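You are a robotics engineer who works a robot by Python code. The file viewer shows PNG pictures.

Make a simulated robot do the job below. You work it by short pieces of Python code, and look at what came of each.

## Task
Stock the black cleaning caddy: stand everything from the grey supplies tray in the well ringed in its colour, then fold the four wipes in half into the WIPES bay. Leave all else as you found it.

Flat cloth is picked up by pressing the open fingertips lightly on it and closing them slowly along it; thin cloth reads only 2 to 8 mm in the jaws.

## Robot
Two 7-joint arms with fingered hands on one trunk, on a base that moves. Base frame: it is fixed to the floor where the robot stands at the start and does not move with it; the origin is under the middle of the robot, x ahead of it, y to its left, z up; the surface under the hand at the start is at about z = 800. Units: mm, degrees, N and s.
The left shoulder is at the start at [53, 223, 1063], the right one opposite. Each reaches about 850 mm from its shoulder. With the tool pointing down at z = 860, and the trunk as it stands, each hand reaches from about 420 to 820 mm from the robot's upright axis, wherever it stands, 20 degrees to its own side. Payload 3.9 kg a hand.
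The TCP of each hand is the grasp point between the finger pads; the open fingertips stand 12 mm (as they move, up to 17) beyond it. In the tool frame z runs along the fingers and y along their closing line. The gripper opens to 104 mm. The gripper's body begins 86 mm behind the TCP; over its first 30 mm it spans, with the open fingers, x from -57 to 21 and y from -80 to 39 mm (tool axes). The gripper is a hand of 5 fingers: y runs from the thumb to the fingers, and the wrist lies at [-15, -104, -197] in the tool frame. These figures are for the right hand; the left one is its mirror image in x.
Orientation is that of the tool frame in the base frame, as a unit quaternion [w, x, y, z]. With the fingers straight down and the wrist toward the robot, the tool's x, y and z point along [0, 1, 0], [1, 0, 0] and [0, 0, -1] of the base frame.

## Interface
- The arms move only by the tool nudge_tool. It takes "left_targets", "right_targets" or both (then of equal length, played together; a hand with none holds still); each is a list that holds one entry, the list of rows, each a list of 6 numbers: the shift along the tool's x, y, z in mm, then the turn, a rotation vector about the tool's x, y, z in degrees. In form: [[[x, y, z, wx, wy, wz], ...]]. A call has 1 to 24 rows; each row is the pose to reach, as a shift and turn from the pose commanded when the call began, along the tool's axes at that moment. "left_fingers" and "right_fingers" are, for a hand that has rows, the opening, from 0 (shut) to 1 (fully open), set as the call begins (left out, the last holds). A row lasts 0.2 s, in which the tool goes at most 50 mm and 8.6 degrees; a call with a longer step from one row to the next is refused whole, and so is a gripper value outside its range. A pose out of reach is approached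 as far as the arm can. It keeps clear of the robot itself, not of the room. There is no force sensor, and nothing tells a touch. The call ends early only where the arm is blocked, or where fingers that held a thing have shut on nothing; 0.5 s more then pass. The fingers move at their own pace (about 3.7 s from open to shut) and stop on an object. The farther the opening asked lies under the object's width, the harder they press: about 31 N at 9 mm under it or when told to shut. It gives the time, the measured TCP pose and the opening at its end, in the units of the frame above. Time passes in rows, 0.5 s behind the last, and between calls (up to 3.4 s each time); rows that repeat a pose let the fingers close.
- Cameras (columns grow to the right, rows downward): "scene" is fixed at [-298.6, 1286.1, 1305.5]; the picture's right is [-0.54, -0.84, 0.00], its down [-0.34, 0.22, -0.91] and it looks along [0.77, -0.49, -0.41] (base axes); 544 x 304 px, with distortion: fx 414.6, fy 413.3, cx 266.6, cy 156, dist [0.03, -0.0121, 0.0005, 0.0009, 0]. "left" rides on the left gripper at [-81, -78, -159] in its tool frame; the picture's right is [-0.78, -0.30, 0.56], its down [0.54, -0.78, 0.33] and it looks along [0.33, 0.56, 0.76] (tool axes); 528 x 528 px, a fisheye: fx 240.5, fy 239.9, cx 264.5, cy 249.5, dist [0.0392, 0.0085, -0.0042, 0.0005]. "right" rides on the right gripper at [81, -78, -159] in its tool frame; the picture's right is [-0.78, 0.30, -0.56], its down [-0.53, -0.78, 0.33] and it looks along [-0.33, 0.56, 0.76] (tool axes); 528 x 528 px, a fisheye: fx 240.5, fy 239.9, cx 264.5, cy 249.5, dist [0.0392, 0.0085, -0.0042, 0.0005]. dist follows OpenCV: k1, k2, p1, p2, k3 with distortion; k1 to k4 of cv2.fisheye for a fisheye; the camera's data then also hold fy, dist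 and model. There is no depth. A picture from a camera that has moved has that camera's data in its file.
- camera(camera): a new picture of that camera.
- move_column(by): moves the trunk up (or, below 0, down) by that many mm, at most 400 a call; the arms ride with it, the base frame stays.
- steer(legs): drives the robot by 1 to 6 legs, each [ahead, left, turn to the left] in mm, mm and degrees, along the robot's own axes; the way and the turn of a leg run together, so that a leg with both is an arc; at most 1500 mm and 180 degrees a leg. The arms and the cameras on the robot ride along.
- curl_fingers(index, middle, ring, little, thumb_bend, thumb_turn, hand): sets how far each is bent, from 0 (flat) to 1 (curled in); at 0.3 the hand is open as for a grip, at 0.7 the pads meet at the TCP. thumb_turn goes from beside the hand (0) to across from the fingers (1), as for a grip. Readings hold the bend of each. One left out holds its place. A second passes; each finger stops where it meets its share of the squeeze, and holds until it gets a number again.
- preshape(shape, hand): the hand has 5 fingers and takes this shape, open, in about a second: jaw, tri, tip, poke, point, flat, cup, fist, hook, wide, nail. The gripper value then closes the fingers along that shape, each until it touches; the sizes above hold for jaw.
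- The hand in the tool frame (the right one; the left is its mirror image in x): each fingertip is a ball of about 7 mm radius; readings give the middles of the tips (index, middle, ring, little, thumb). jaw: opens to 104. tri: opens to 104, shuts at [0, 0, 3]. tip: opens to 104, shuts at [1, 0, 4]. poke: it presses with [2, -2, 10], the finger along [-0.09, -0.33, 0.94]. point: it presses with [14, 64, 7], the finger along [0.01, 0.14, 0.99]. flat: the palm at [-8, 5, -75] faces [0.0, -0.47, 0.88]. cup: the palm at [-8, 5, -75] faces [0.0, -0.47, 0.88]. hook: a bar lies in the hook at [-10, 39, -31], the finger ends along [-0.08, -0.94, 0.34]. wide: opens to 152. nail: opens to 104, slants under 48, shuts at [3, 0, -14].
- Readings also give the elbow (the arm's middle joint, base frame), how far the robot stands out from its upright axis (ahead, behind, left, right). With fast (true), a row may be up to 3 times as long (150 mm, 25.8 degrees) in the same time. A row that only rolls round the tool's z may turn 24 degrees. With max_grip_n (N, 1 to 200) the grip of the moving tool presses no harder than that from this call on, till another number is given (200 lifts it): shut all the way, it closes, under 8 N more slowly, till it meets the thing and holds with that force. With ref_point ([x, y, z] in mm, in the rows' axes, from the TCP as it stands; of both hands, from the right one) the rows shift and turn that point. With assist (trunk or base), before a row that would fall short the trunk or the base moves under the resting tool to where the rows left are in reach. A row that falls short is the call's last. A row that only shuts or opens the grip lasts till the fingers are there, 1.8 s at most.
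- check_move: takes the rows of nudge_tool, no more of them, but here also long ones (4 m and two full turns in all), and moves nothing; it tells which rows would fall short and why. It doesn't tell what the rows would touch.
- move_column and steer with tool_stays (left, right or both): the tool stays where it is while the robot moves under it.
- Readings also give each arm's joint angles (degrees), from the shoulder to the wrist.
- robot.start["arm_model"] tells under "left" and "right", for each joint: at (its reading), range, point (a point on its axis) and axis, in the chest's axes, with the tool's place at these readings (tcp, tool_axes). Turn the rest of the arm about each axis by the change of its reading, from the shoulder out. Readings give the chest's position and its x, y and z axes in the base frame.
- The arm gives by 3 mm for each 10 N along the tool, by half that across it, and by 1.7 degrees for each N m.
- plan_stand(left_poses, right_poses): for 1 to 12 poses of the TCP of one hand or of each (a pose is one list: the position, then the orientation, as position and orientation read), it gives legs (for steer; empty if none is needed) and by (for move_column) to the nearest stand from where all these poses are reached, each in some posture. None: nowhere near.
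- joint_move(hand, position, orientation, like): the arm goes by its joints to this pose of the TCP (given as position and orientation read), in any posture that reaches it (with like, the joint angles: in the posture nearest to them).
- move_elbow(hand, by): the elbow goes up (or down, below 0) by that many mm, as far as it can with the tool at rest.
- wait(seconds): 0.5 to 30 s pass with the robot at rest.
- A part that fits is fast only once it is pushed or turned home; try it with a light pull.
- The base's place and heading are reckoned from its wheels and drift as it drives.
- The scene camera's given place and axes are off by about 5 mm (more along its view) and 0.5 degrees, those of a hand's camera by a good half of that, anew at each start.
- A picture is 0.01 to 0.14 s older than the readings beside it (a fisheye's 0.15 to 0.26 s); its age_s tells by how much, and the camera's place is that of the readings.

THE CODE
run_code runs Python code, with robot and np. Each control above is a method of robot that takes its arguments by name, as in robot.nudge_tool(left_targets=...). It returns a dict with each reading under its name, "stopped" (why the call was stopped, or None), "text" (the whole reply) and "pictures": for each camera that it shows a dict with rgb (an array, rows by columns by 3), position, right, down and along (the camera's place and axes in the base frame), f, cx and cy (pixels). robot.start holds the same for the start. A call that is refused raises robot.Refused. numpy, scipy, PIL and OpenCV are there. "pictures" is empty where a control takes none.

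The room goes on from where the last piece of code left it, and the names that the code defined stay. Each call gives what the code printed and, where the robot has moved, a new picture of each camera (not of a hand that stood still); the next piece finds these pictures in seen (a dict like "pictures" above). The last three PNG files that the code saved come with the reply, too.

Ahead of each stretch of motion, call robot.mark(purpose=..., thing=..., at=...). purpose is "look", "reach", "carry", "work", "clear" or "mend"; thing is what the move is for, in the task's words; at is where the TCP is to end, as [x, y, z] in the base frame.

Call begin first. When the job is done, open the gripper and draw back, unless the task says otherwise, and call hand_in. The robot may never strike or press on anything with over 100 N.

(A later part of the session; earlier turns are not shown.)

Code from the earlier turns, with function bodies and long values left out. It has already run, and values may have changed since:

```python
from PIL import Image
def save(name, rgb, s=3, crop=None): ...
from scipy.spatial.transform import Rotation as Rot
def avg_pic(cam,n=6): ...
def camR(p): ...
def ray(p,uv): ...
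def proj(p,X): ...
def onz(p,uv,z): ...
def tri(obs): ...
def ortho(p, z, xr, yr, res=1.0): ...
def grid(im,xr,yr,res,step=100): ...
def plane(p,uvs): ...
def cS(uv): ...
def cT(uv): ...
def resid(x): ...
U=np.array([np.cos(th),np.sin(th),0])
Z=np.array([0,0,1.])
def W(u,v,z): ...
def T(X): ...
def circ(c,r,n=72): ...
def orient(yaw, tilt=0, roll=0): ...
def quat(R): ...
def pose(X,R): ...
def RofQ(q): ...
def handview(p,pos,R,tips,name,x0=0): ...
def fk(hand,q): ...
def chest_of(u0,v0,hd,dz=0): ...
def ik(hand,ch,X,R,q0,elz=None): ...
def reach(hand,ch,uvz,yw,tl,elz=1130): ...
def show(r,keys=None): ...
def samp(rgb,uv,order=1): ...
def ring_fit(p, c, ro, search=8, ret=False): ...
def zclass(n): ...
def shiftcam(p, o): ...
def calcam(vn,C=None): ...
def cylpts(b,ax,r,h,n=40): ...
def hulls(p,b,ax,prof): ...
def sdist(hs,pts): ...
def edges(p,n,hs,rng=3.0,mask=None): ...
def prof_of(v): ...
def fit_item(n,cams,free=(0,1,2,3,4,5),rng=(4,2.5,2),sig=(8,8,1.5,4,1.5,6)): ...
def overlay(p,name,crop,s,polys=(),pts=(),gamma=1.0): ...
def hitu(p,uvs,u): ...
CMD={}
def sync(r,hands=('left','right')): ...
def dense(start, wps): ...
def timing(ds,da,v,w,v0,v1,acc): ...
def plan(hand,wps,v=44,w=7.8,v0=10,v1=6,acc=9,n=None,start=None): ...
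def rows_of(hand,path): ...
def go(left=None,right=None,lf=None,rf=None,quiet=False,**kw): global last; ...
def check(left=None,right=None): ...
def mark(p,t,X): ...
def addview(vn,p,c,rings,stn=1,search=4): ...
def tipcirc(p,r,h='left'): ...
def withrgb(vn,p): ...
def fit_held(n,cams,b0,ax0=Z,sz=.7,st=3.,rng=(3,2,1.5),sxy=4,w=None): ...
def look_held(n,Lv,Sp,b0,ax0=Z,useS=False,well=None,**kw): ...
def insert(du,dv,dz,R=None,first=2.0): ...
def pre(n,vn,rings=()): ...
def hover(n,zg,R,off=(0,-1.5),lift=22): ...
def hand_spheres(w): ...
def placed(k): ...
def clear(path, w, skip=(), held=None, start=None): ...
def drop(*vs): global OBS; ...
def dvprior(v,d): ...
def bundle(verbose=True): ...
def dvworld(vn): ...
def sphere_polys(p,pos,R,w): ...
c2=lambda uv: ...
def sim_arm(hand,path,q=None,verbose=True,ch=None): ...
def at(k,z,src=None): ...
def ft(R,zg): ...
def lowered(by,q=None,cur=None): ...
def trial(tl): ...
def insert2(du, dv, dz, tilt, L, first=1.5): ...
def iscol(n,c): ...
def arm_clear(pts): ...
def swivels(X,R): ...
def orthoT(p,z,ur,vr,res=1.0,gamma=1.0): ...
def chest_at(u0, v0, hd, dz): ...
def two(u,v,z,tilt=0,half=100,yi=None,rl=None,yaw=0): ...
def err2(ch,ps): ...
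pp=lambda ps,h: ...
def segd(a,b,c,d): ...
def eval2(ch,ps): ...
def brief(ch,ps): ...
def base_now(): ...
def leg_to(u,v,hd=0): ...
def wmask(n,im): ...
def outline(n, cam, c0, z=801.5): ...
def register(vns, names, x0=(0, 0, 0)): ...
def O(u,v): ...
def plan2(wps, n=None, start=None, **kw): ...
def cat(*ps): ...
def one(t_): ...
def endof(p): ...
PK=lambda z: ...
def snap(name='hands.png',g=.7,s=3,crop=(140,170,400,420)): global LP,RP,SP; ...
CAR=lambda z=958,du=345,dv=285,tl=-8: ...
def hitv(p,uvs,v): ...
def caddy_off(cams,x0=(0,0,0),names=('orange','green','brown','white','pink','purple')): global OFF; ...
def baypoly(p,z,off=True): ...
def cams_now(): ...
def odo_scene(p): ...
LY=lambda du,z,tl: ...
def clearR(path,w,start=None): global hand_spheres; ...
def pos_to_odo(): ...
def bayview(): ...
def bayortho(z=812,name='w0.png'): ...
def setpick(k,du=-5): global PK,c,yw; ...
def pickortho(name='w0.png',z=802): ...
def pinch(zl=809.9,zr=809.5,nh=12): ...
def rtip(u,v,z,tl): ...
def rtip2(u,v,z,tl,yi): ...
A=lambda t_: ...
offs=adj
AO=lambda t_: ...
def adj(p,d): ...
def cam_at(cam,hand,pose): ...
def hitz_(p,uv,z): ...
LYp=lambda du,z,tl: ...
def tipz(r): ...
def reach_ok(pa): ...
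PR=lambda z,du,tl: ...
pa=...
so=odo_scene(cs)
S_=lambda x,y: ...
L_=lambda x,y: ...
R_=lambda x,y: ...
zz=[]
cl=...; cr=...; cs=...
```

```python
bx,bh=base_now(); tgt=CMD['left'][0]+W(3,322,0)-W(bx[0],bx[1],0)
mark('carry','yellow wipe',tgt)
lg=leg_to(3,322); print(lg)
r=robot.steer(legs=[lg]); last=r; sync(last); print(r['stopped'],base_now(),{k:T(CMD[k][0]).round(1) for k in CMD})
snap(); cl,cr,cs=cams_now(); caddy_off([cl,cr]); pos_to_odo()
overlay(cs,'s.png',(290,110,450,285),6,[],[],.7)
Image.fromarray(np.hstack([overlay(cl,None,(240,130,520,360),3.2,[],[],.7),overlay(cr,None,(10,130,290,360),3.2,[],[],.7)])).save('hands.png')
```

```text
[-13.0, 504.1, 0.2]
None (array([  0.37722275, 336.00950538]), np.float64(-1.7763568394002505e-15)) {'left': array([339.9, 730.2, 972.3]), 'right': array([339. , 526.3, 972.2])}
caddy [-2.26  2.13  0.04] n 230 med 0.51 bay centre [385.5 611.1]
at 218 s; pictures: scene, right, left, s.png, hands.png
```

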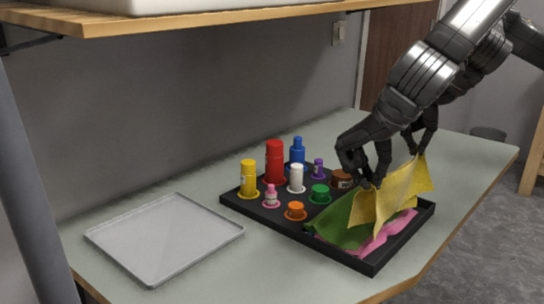

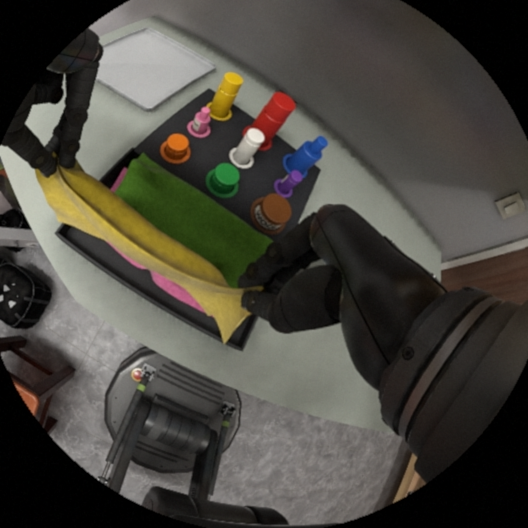

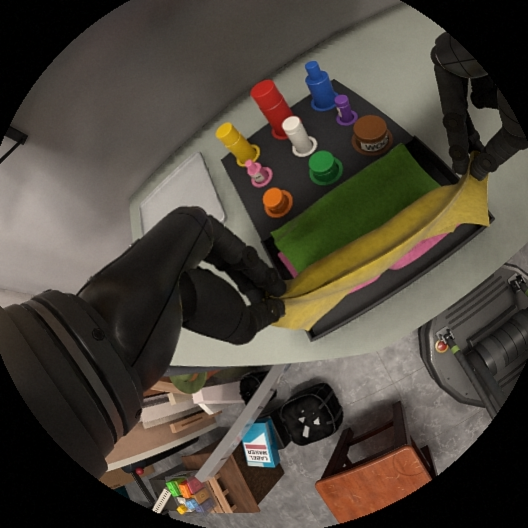

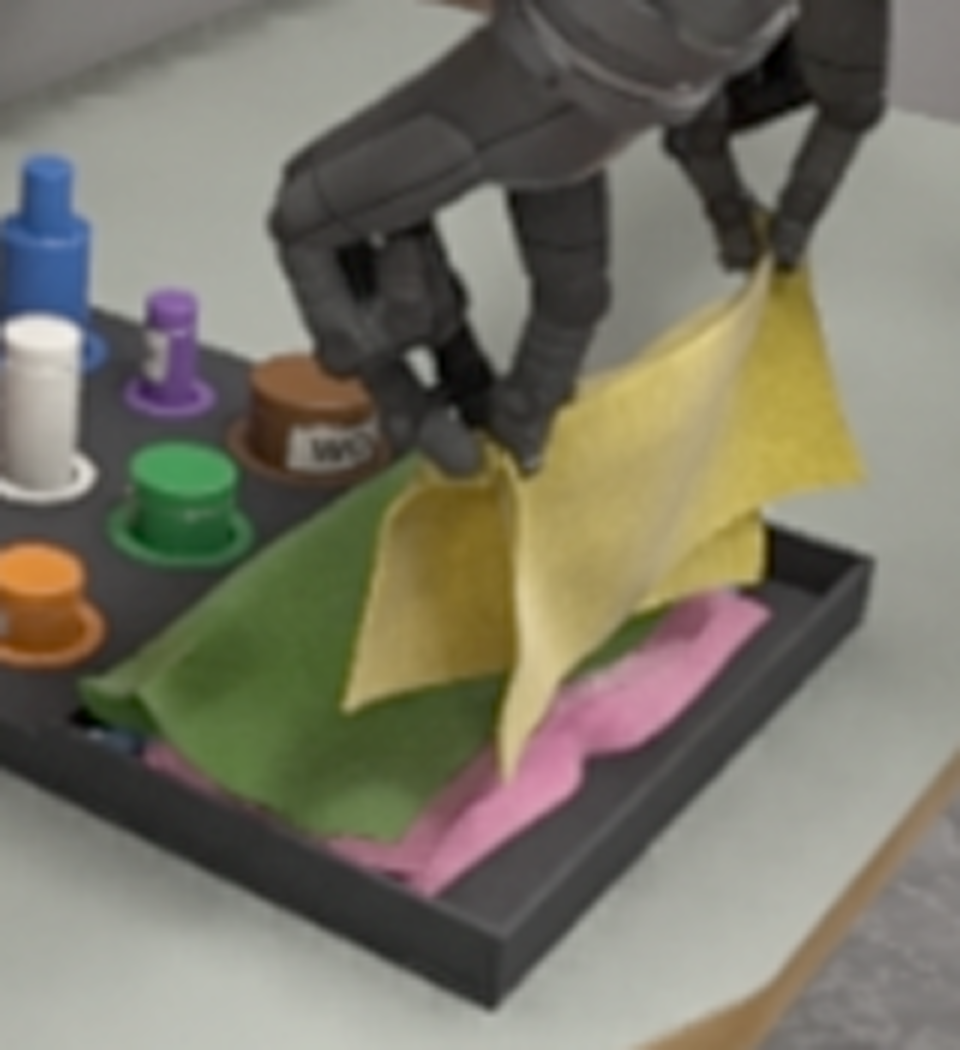

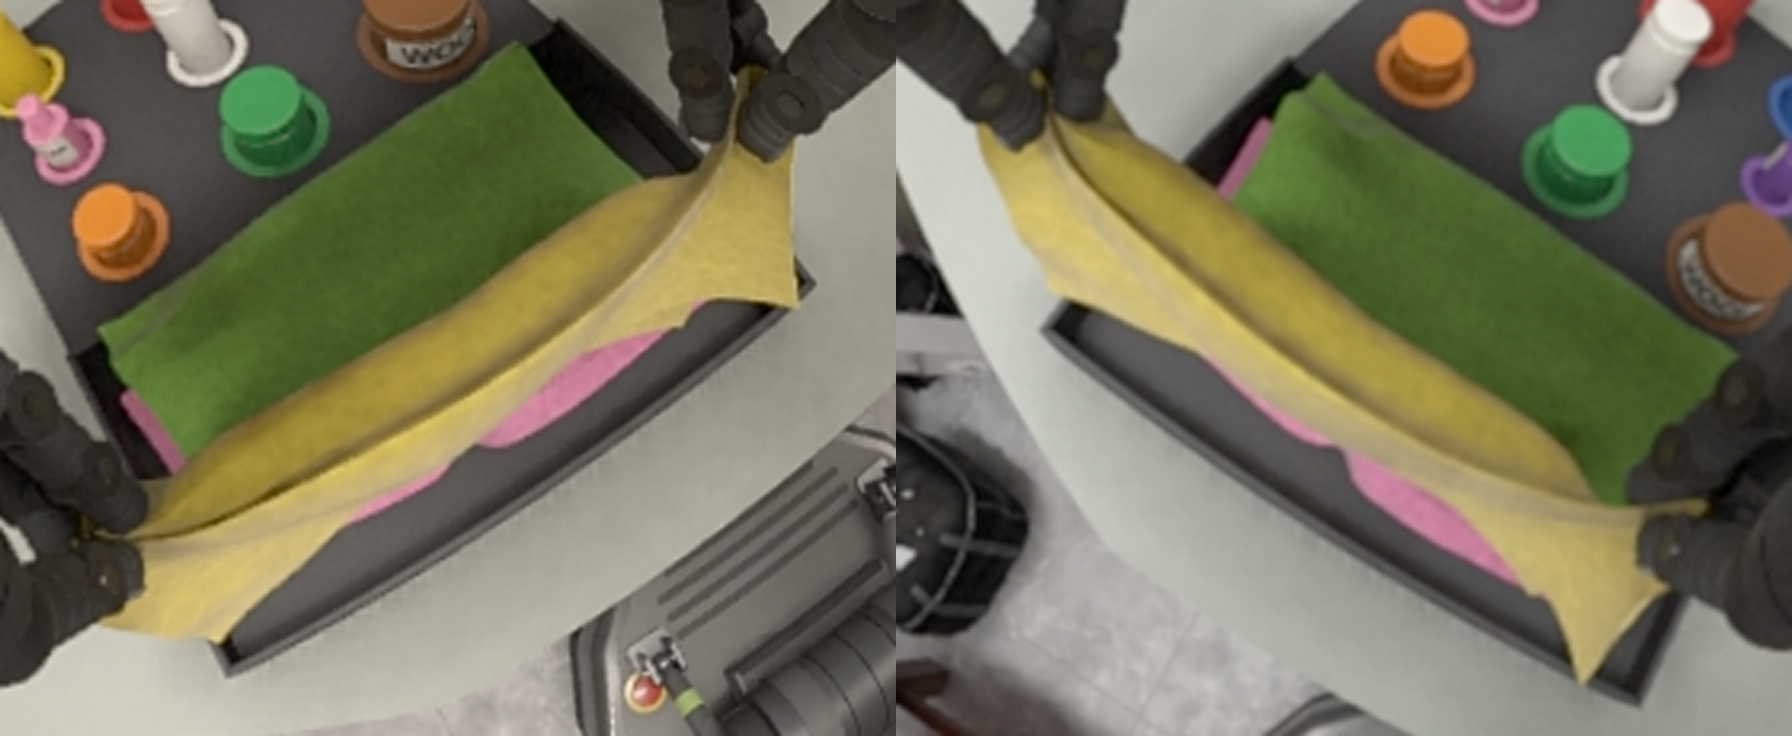

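```python
so=odo_scene(cs)
S_=lambda x,y:np.array([[290+x/6-.5,110+y/6-.5]])
for n,ob in (('near-left',[(so,S_(508,785)),(cl,L_(220,642)),(cr,R_(1050,292))]),('near-right',[(so,S_(866,480)),(cl,L_(797,308)),(cr,R_(1584,684))]),('far-right',[(so,S_(760,582)),(cl,L_(683,324)),(cr,R_(1536,595))]),('far-right2',[(so,S_(760,582)),(cl,L_(683,324))]),('far-right3',[(so,S_(760,582)),(cr,R_(1536,595))])):
    X,res=tri(ob); print(n,T(X).round(1),np.round(res,1))
print('far-left',[hitv(so,S_(343,714),v).round(0).tolist() for v in(730,740,750,760)])
print('far-left shoulder',[hitv(so,S_(386,512),v).round(0).tolist() for v in(730,740,750)])
overlay(cs,'s.png',(335,140,445,250),9,[],[],.6);
```

```text
near-left [306.4 742.9 869.3] [0.7 1.3 1. ]
near-right [294.7 505.8 881.7] [0.1 0.4 0.4]
far-right [318.9 526.5 839.1] [1.1 0.8 0.5]
far-right2 [318.9 525.8 838.5] [0.9 0.9]
far-right3 [318.5 526.9 839.2] [0.8 0.8]
far-left [[[369.0, 730.0, 859.0]], [[364.0, 740.0, 866.0]], [[358.0, 750.0, 873.0]], [[353.0, 760.0, 881.0]]]
far-left shoulder [[[362.0, 730.0, 935.0]], [[357.0, 740.0, 941.0]], [[351.0, 750.0, 947.0]]]
at 218 s; pictures: s.png
```

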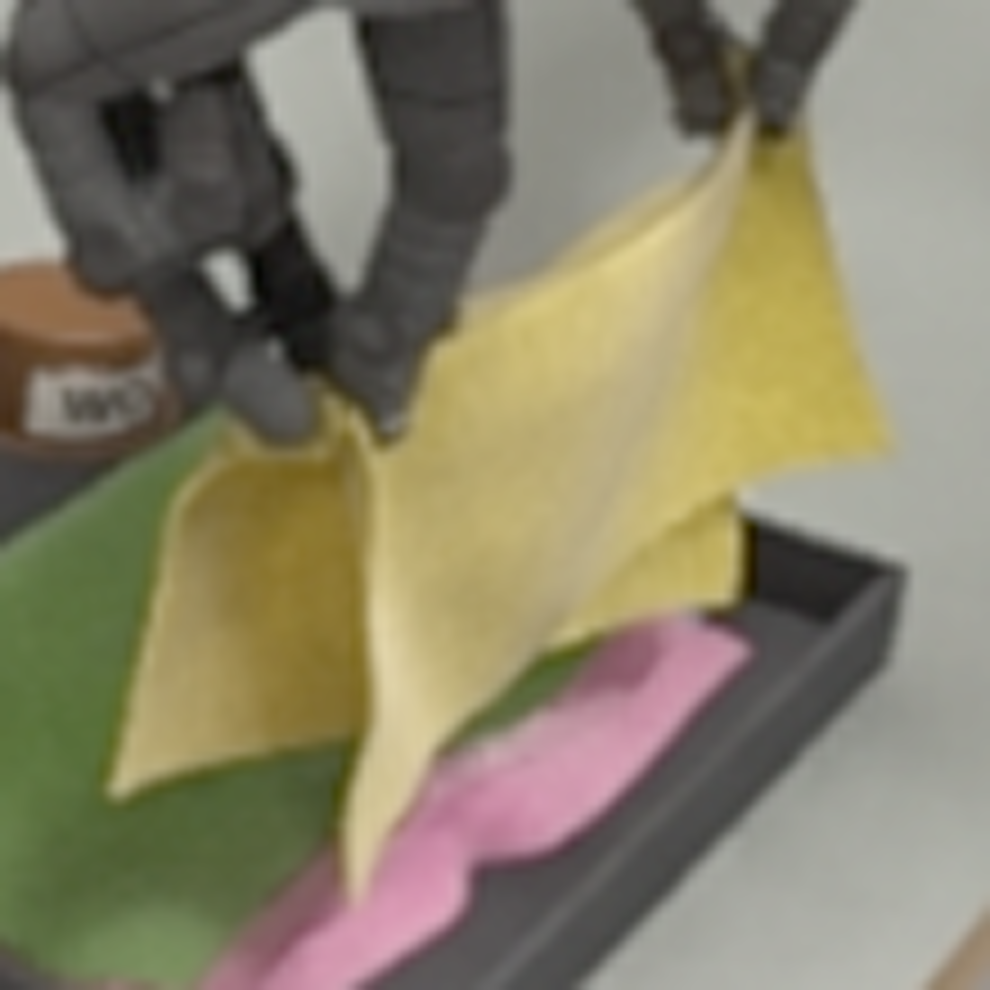

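```python
def pair(ul,zl,ur,zr,vl,tl,D=204.,f=1.):
    dv=np.sqrt(D*D-(ul-ur)**2-(zl-zr)**2); yaw=np.arctan2(ur-ul,dv); roll=np.arcsin((zl-zr)/D)
    G=Rot.from_rotvec(f*yaw*Z)*Rot.from_rotvec(f*roll*U); b=two(0,0,0,tl)
    return {'left':(W(ul,vl,zl),G*b['left'][1]),'right':(W(ur,vl-dv,zr),G*b['right'][1])}
Pm=pair(312,922,350,958,716,-8); P0=pair(311,905,350,942,716,-8); P1=pair(336,901,374,906,718,-7); P2=pair(392,876,400,876,719,-2); P3=pair(433,848,423,848,719,4)
pa0=plan2([(Pm,10),(P0,0)],v=18,v0=9,v1=6,acc=5)
pa1=plan2([(P1,15),(P2,25),(P3,0)],start=endof(pa0),v=18,v0=9,v1=4,acc=5)
for p in(pa0,pa1): print([(T(a[0]).round(0).tolist(),T(b[0]).round(0).tolist(),round(np.linalg.norm(a[0]-b[0]),1)) for a,b in zip(p['left'],p['right'])])
pa=cat(pa0,pa1); clear(pa['left'],0); clearR(pa['right'],0); sim_arm('left',pa0['left']); sim_arm('right',pa0['right']); reach_ok(pa)
```

```text
[([335.0, 728.0, 964.0], [342.0, 524.0, 968.0], np.float64(203.8)), ([328.0, 724.0, 951.0], [346.0, 522.0, 964.0], np.float64(203.6)), ([321.0, 720.0, 937.0], [348.0, 520.0, 959.0], np.float64(203.1)), ([314.0, 717.0, 924.0], [350.0, 519.0, 952.0], np.float64(203.0)), ([311.0, 716.0, 913.0], [350.0, 519.0, 946.0], np.float64(203.5)), ([311.0, 716.0, 905.0], [350.0, 519.0, 942.0], np.float64(204.0))]
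[([321.0, 717.0, 903.0], [355.0, 519.0, 935.0], np.float64(203.2)), ([335.0, 718.0, 900.0], [362.0, 518.0, 924.0], np.float64(202.5)), ([350.0, 718.0, 895.0], [370.0, 518.0, 912.0], np.float64(202.1)), ([365.0, 719.0, 888.0], [379.0, 517.0, 900.0], np.float64(202.2)), ([380.0, 719.0, 881.0], [388.0, 516.0, 889.0], np.float64(202.8)), ([395.0, 719.0, 873.0], [398.0, 516.0, 878.0], np.float64(203.4)), ([409.0, 719.0, 865.0], [407.0, 515.0, 867.0], np.float64(203.7)), ([420.0, 719.0, 857.0], [415.0, 515.0, 858.0], np.float64(203.9)), ([428.0, 719.0, 851.0], [420.0, 515.0, 852.0], np.float64(203.9)), ([433.0, 719.0, 848.0], [423.0, 515.0, 848.0], np.float64(204.0))]
clearance {'orange': 37}
clearance {'brown': 33}
  arm: shelf (218, 1.0, [335.0, 728.0, 964.0], [183.0, 547.0, 1367.0]) err 0.0 end q [165.   6. 125. 136.  81.  46.  70.] elbow [ 191.  612. 1359.] min q4 129
  arm: shelf (137, 0.0, [342.0, 524.0, 968.0], [338.0, 202.0, 1203.0]) err 0.0 end q [123. -15. -92.  93. -95.  88. -87.] elbow [ 338.  215. 1194.] min q4 93
every row is in reach
left fingertips at
at 218 s; pictures: scene
```

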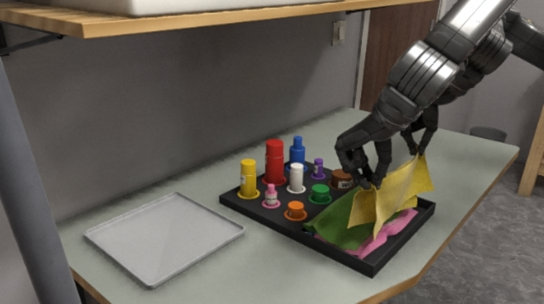

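```python
mark('work','yellow wipe, folded into the WIPES bay',P3['left'][0])
pa=plan2([(Pm,8),(pair(311,910,350,947,716,-8),0)],v=18,v0=9,v1=5,acc=5)
r=go(**pa); snap(); cl,cr,cs=cams_now()
overlay(cs,'s.png',(320,150,450,285),8,[],[],.6)
Image.fromarray(np.hstack([overlay(cl,None,(240,130,528,400),3.2,[baypoly(cl,829)],[],.7),overlay(cr,None,(0,130,290,400),3.2,[baypoly(cr,829)],[],.7)])).save('hands.png')
```

```text
left rows 6 t 219.2 at [311.3 715.5 909.6] err [ 0.3 -0.5 -0.4] [0.14 0.08 0.09] open 0.0 elbow [ 219.  581. 1348.] q [159.8, 0.9, 121.6, 136.3, 83.3, 54.0, 70.6]
right rows 6 t 219.2 at [349.8 518.6 946.6] err [-0.2 -0.6 -0.4] [-0.03 -0.14 -0.06] open 0.0 elbow [ 337.  213. 1197.] q [123.3, -14.2, -91.6, 93.8, -94.9, 88.5, -86.8]
at 220 s; pictures: scene, right, left, s.png, hands.png
```

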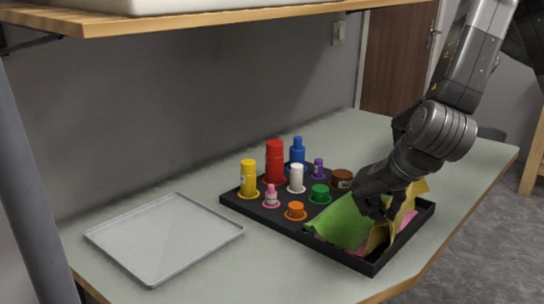

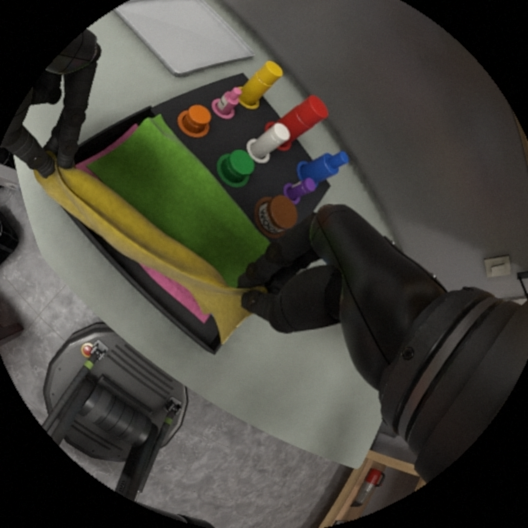

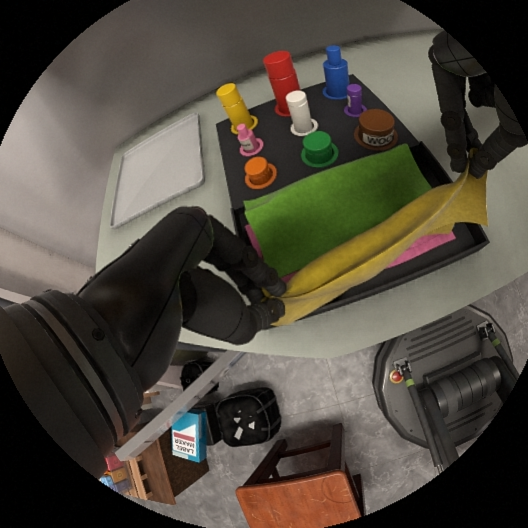

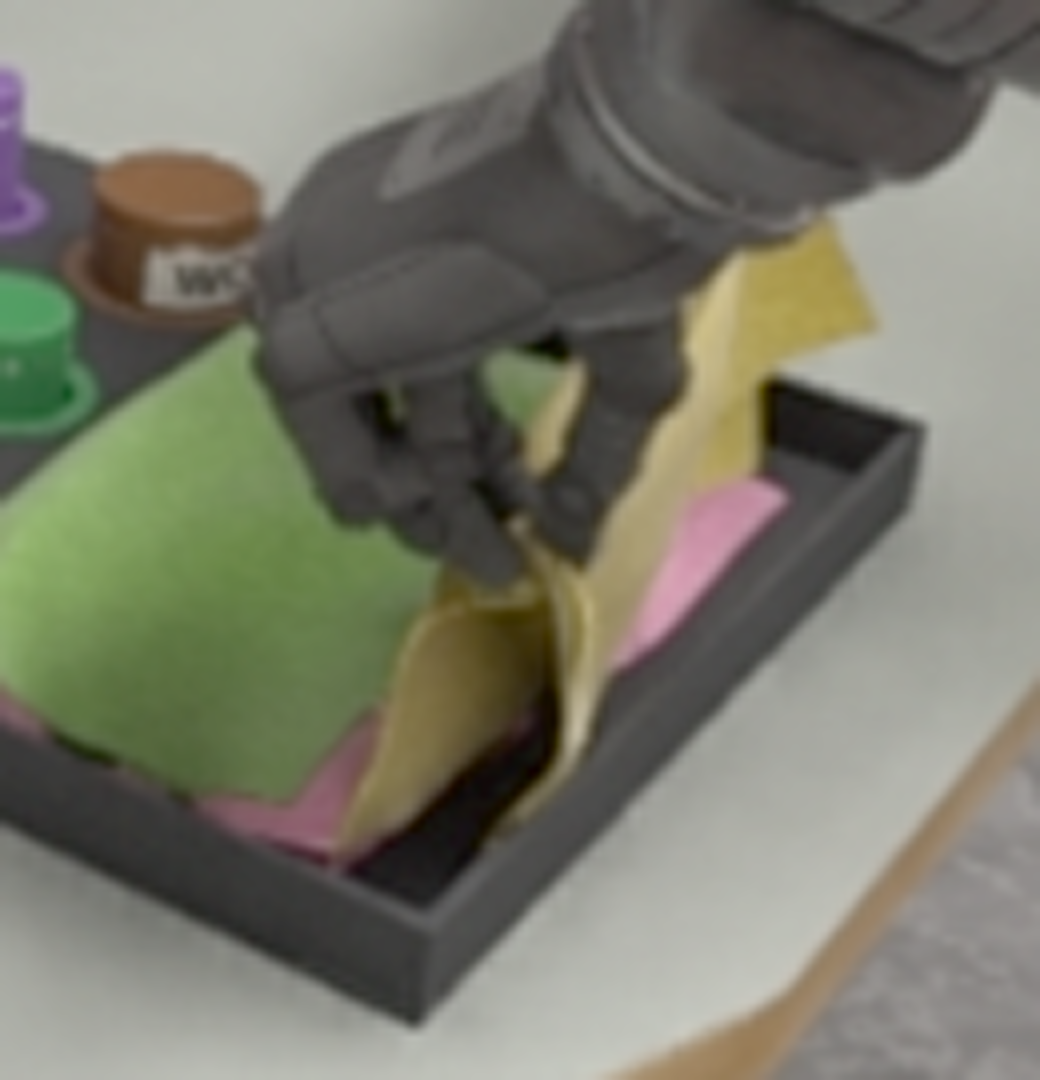

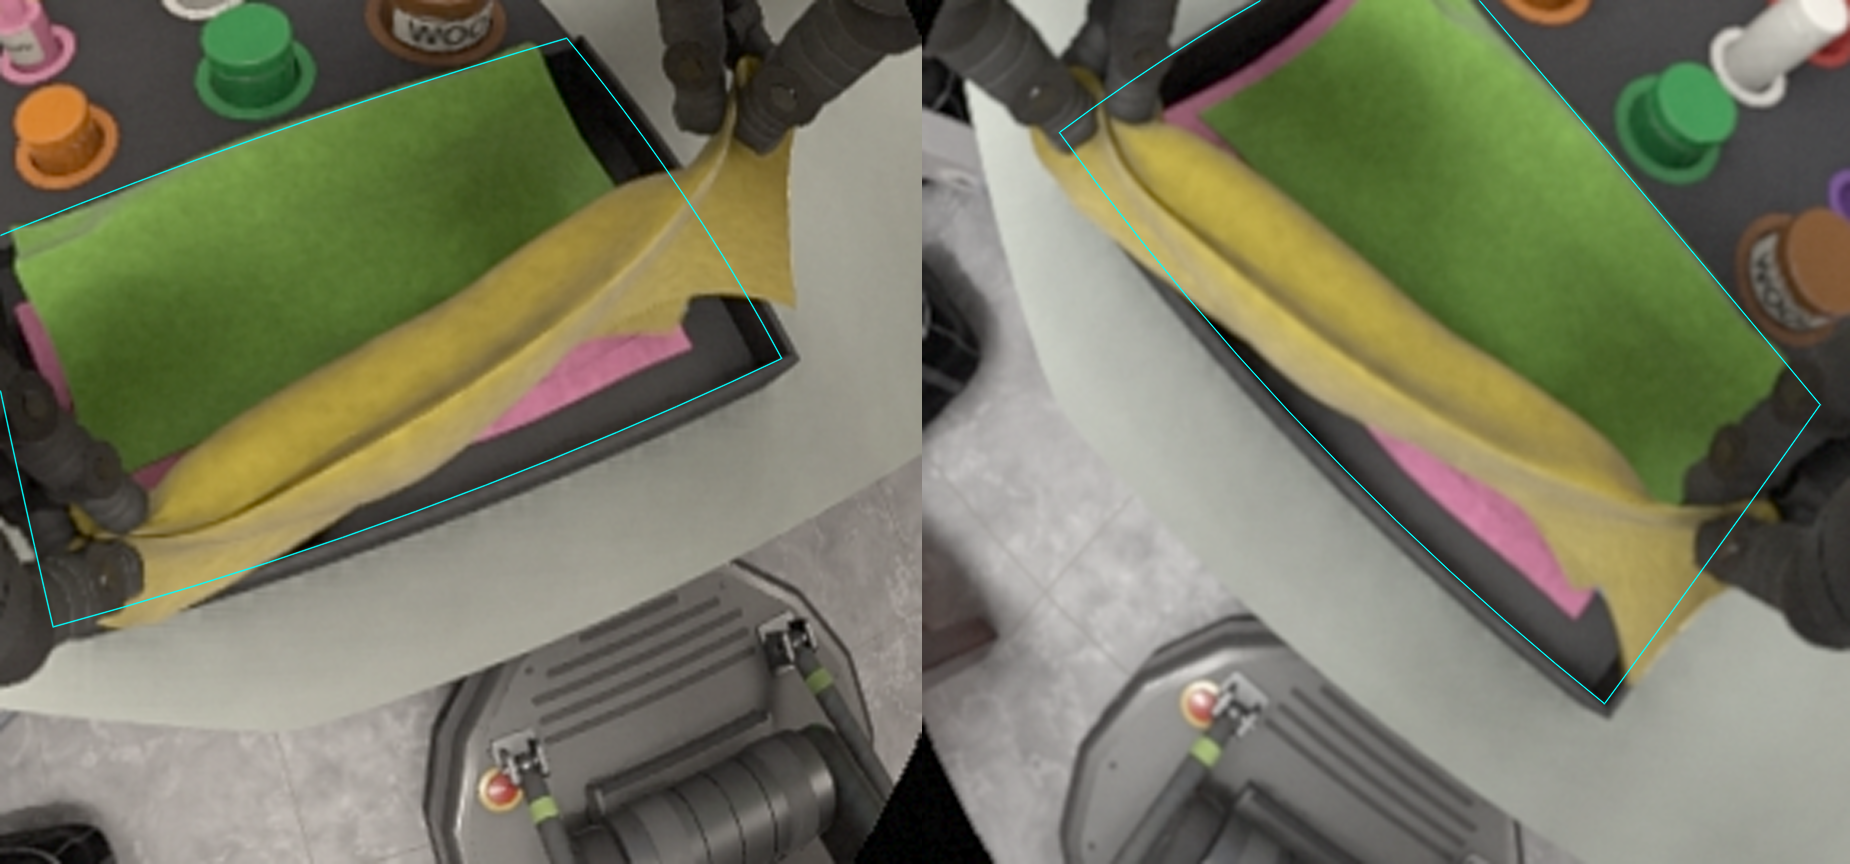

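```python
P1a=pair(332,912,360,932,717,-8); P1=pair(358,908,378,907,718,-7); P2=pair(400,883,403,878,719,-2); P3=pair(433,850,426,849,719,4)
pa=plan2([(P1a,12),(P1,15),(P2,25),(P3,0)],v=17,v0=9,v1=4,acc=5)
print([(T(a[0]).round(0).tolist(),T(b[0]).round(0).tolist(),round(float(np.linalg.norm(a[0]-b[0])),1)) for a,b in zip(pa['left'],pa['right'])])
if reach_ok(pa):
    r=go(**pa); bayview(); bayortho(822)
```

```text
[([322.0, 717.0, 911.0], [355.0, 518.0, 939.0], 203.7), ([338.0, 717.0, 911.0], [363.0, 516.0, 928.0], 203.6), ([354.0, 718.0, 908.0], [371.0, 515.0, 916.0], 203.4), ([369.0, 718.0, 901.0], [380.0, 515.0, 904.0], 203.5), ([383.0, 719.0, 893.0], [390.0, 515.0, 893.0], 203.7), ([397.0, 719.0, 883.0], [400.0, 515.0, 882.0], 203.8), ([410.0, 719.0, 873.0], [409.0, 515.0, 870.0], 203.9), ([421.0, 719.0, 862.0], [417.0, 515.0, 860.0], 203.9), ([429.0, 719.0, 854.0], [423.0, 515.0, 853.0], 204.0), ([433.0, 719.0, 850.0], [426.0, 515.0, 849.0], 204.0)]
every row is in reach
left fingertips at
left rows 10 t 222.1 at [433.1 718.8 850.5] err [ 0.1 -0.2  0.5] [0.11 0.01 0.13] open 0.0 elbow [ 273.  612. 1305.] q [148.5, 7.0, 141.3, 124.9, 111.9, 46.8, 42.7]
right rows 10 t 222.1 at [426.2 514.7 849. ] err [ 0.2 -0.4  0. ] [0.08 0.02 0.08] open 0.0 elbow [ 372.  186. 1065.] q [98.4, -9.5, -95.1, 97.0, -131.4, 92.9, -72.5]
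at 222 s; pictures: scene, right, left, hands.png, s.png, w0.png
```

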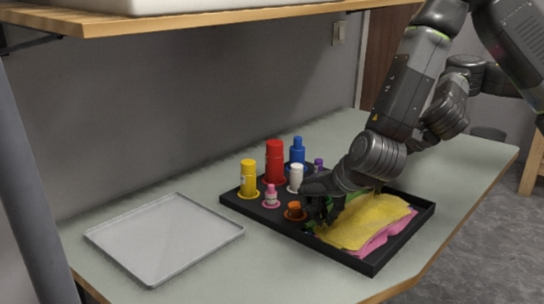

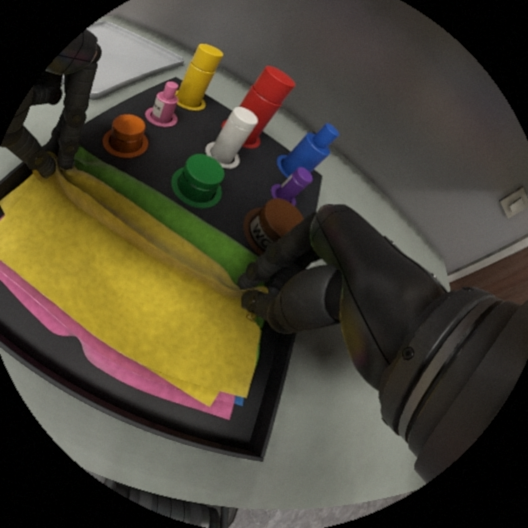

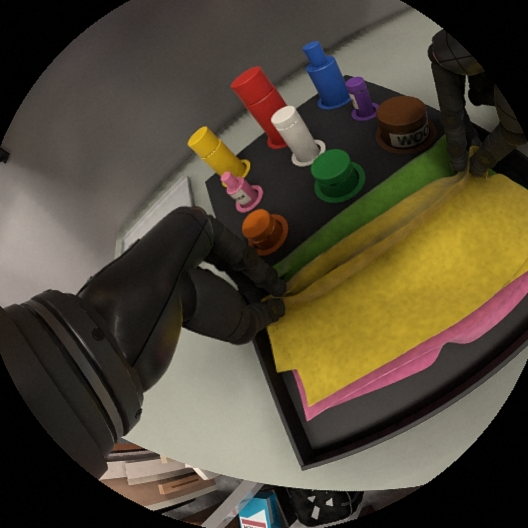

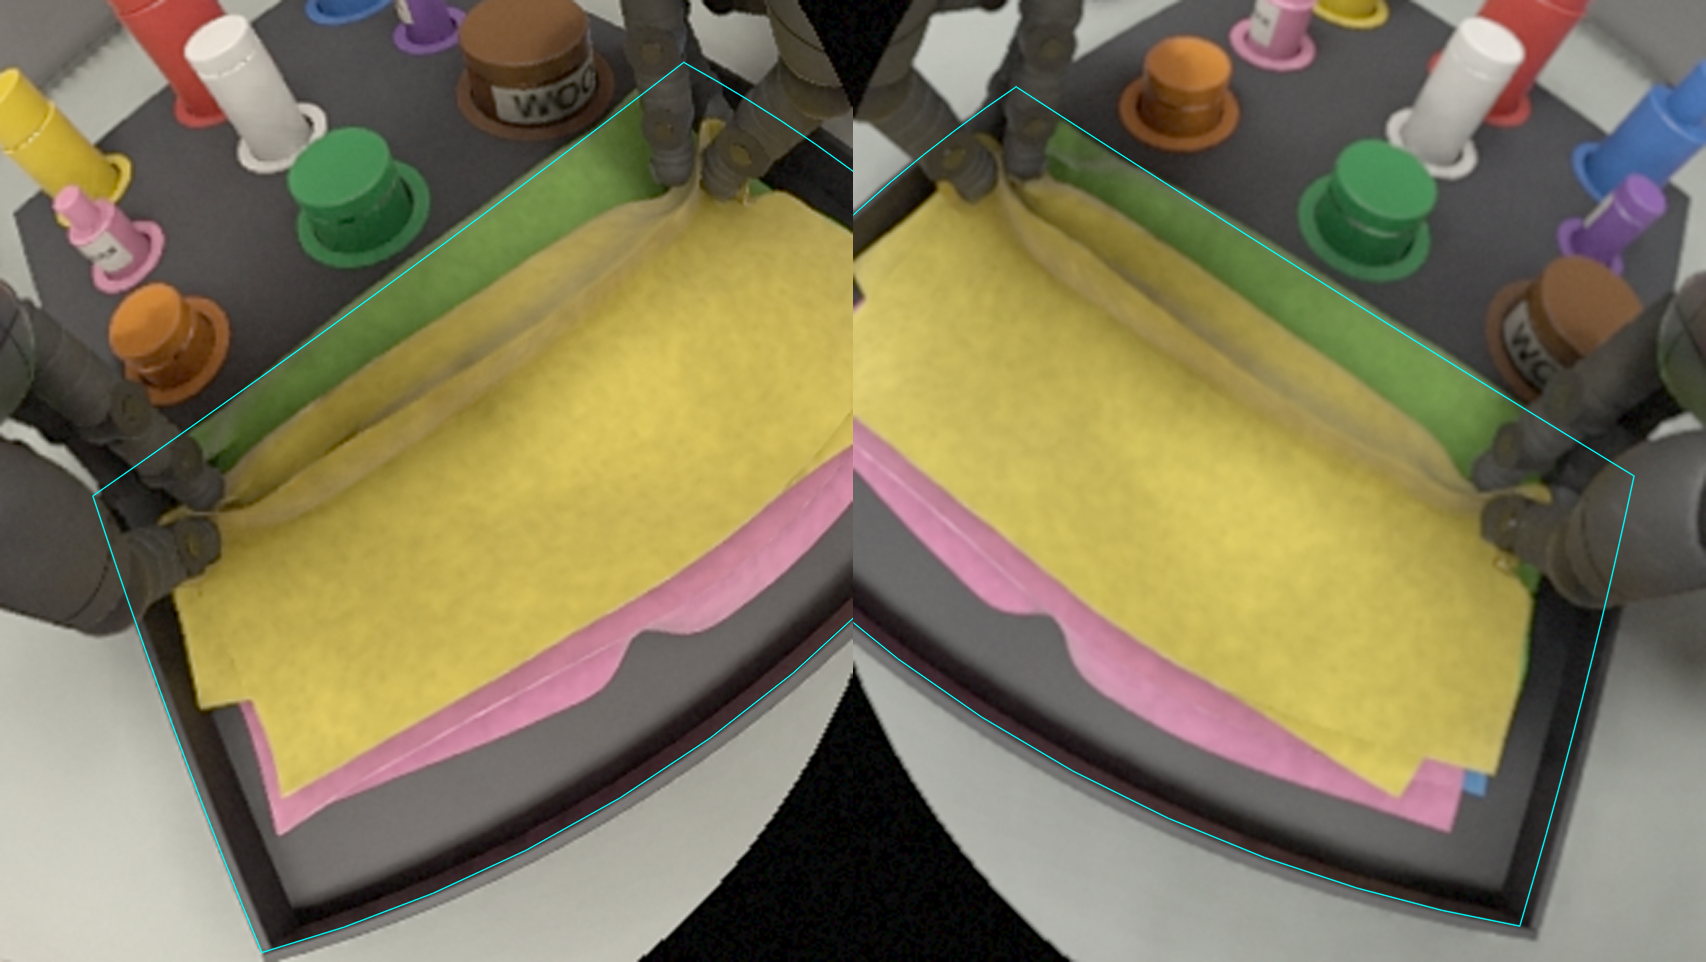

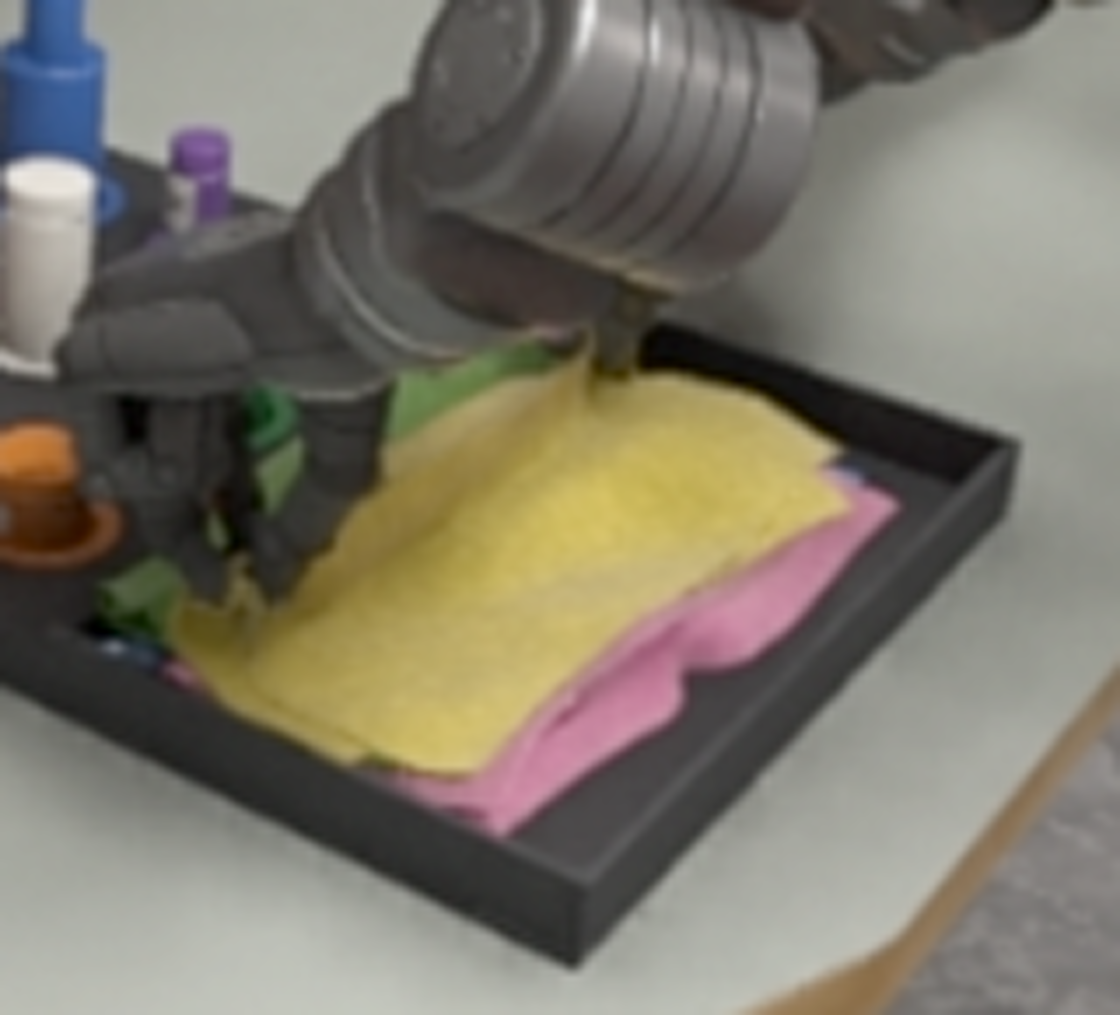

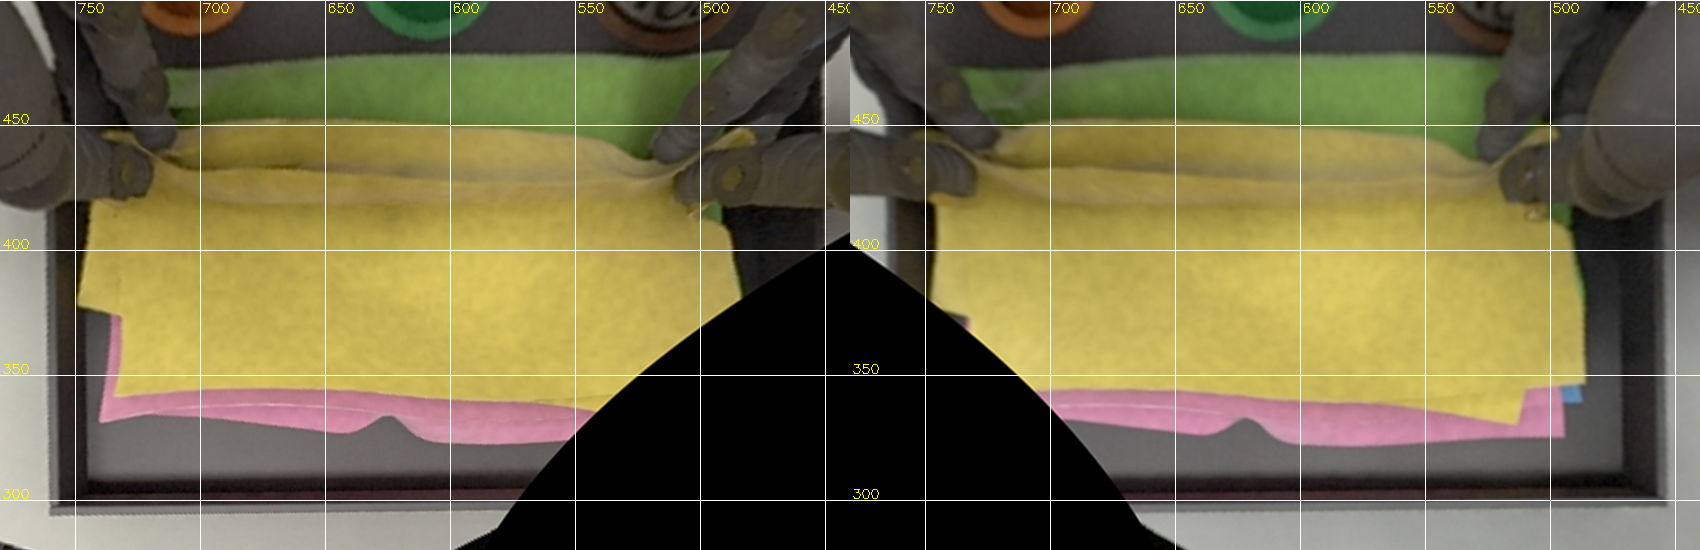

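```python
pa=plan2([(pair(402,888,402,890,719,-3),25),(pair(350,942,368,962,717,-8),25),(pair(296,944,350,981,714,-8),14),(pair(296,918,353,957,714,-8),0)],v=24,v0=9,v1=6,acc=6)
print([(T(a[0]).round(0).tolist(),T(b[0]).round(0).tolist(),round(float(np.linalg.norm(a[0]-b[0])),1)) for a,b in zip(pa['left'],pa['right'])])
sim_arm('left',pa['left']); sim_arm('right',pa['right']); reach_ok(pa)
```

```text
[([426.0, 719.0, 858.0], [421.0, 515.0, 857.0], 204.0), ([416.0, 719.0, 871.0], [414.0, 515.0, 869.0], 203.9), ([403.0, 719.0, 886.0], [405.0, 515.0, 885.0], 203.9), ([388.0, 718.0, 903.0], [396.0, 515.0, 902.0], 203.7), ([373.0, 718.0, 918.0], [388.0, 515.0, 920.0], 203.5), ([356.0, 717.0, 933.0], [379.0, 515.0, 938.0], 203.7), ([336.0, 716.0, 942.0], [370.0, 515.0, 956.0], 204.2), ([315.0, 715.0, 943.0], [360.0, 518.0, 971.0], 204.4), ([298.0, 714.0, 939.0], [352.0, 520.0, 975.0], 204.4), ([296.0, 714.0, 926.0], [352.0, 522.0, 964.0], 203.9), ([296.0, 714.0, 918.0], [353.0, 522.0, 957.0], 204.0)]
  arm: shelf (201, 0.4, [426.0, 719.0, 858.0], [268.0, 609.0, 1310.0]) err 0.0 end q [165.   2. 120. 139.  82.  50.  72.] elbow [ 195.  586. 1362.] min q4 125
  arm: shelf (140, 0.0, [360.0, 518.0, 971.0], [361.0, 210.0, 1130.0]) err 0.0 end q [ 109.  -15.  -80.   93. -109.  102.  -96.] elbow [ 359.  217. 1127.] min q4 92
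every row is in reach
left fingertips at
at 222 s; pictures: scene
```

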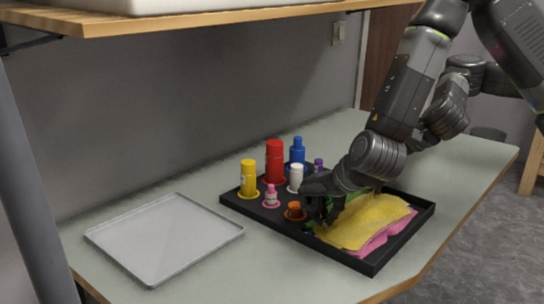

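```python
mark('mend','yellow wipe',pa['left'][-1][0])
r=go(**pa)
def hangview():
    global cl,cr,cs
    snap(); cl,cr,cs=cams_now()
    overlay(cs,'s.png',(320,150,450,285),8,[],[],.6)
    Image.fromarray(np.hstack([overlay(cl,None,(240,130,528,400),3.2,[baypoly(cl,829)],[],.7),overlay(cr,None,(0,130,290,400),3.2,[baypoly(cr,829)],[],.7)])).save('hands.png')
hangview()
```

```text
left rows 11 t 224.8 at [295.  713.7 919. ] err [-1.  -0.3  1. ] [ 0.04  0.16 -0.16] open 0.0 elbow [ 205.  573. 1357.] q [162.6, -0.5, 118.8, 139.7, 82.9, 53.1, 72.6]
right rows 11 t 224.8 at [352.4 520.9 957.2] err [-0.6 -1.2  0.2] [-0.08 -0.03 -0.1 ] open 0.0 elbow [ 337.  208. 1200.] q [123.6, -13.4, -90.5, 93.3, -95.0, 87.4, -93.0]
at 225 s; pictures: scene, right, left, s.png, hands.png
```

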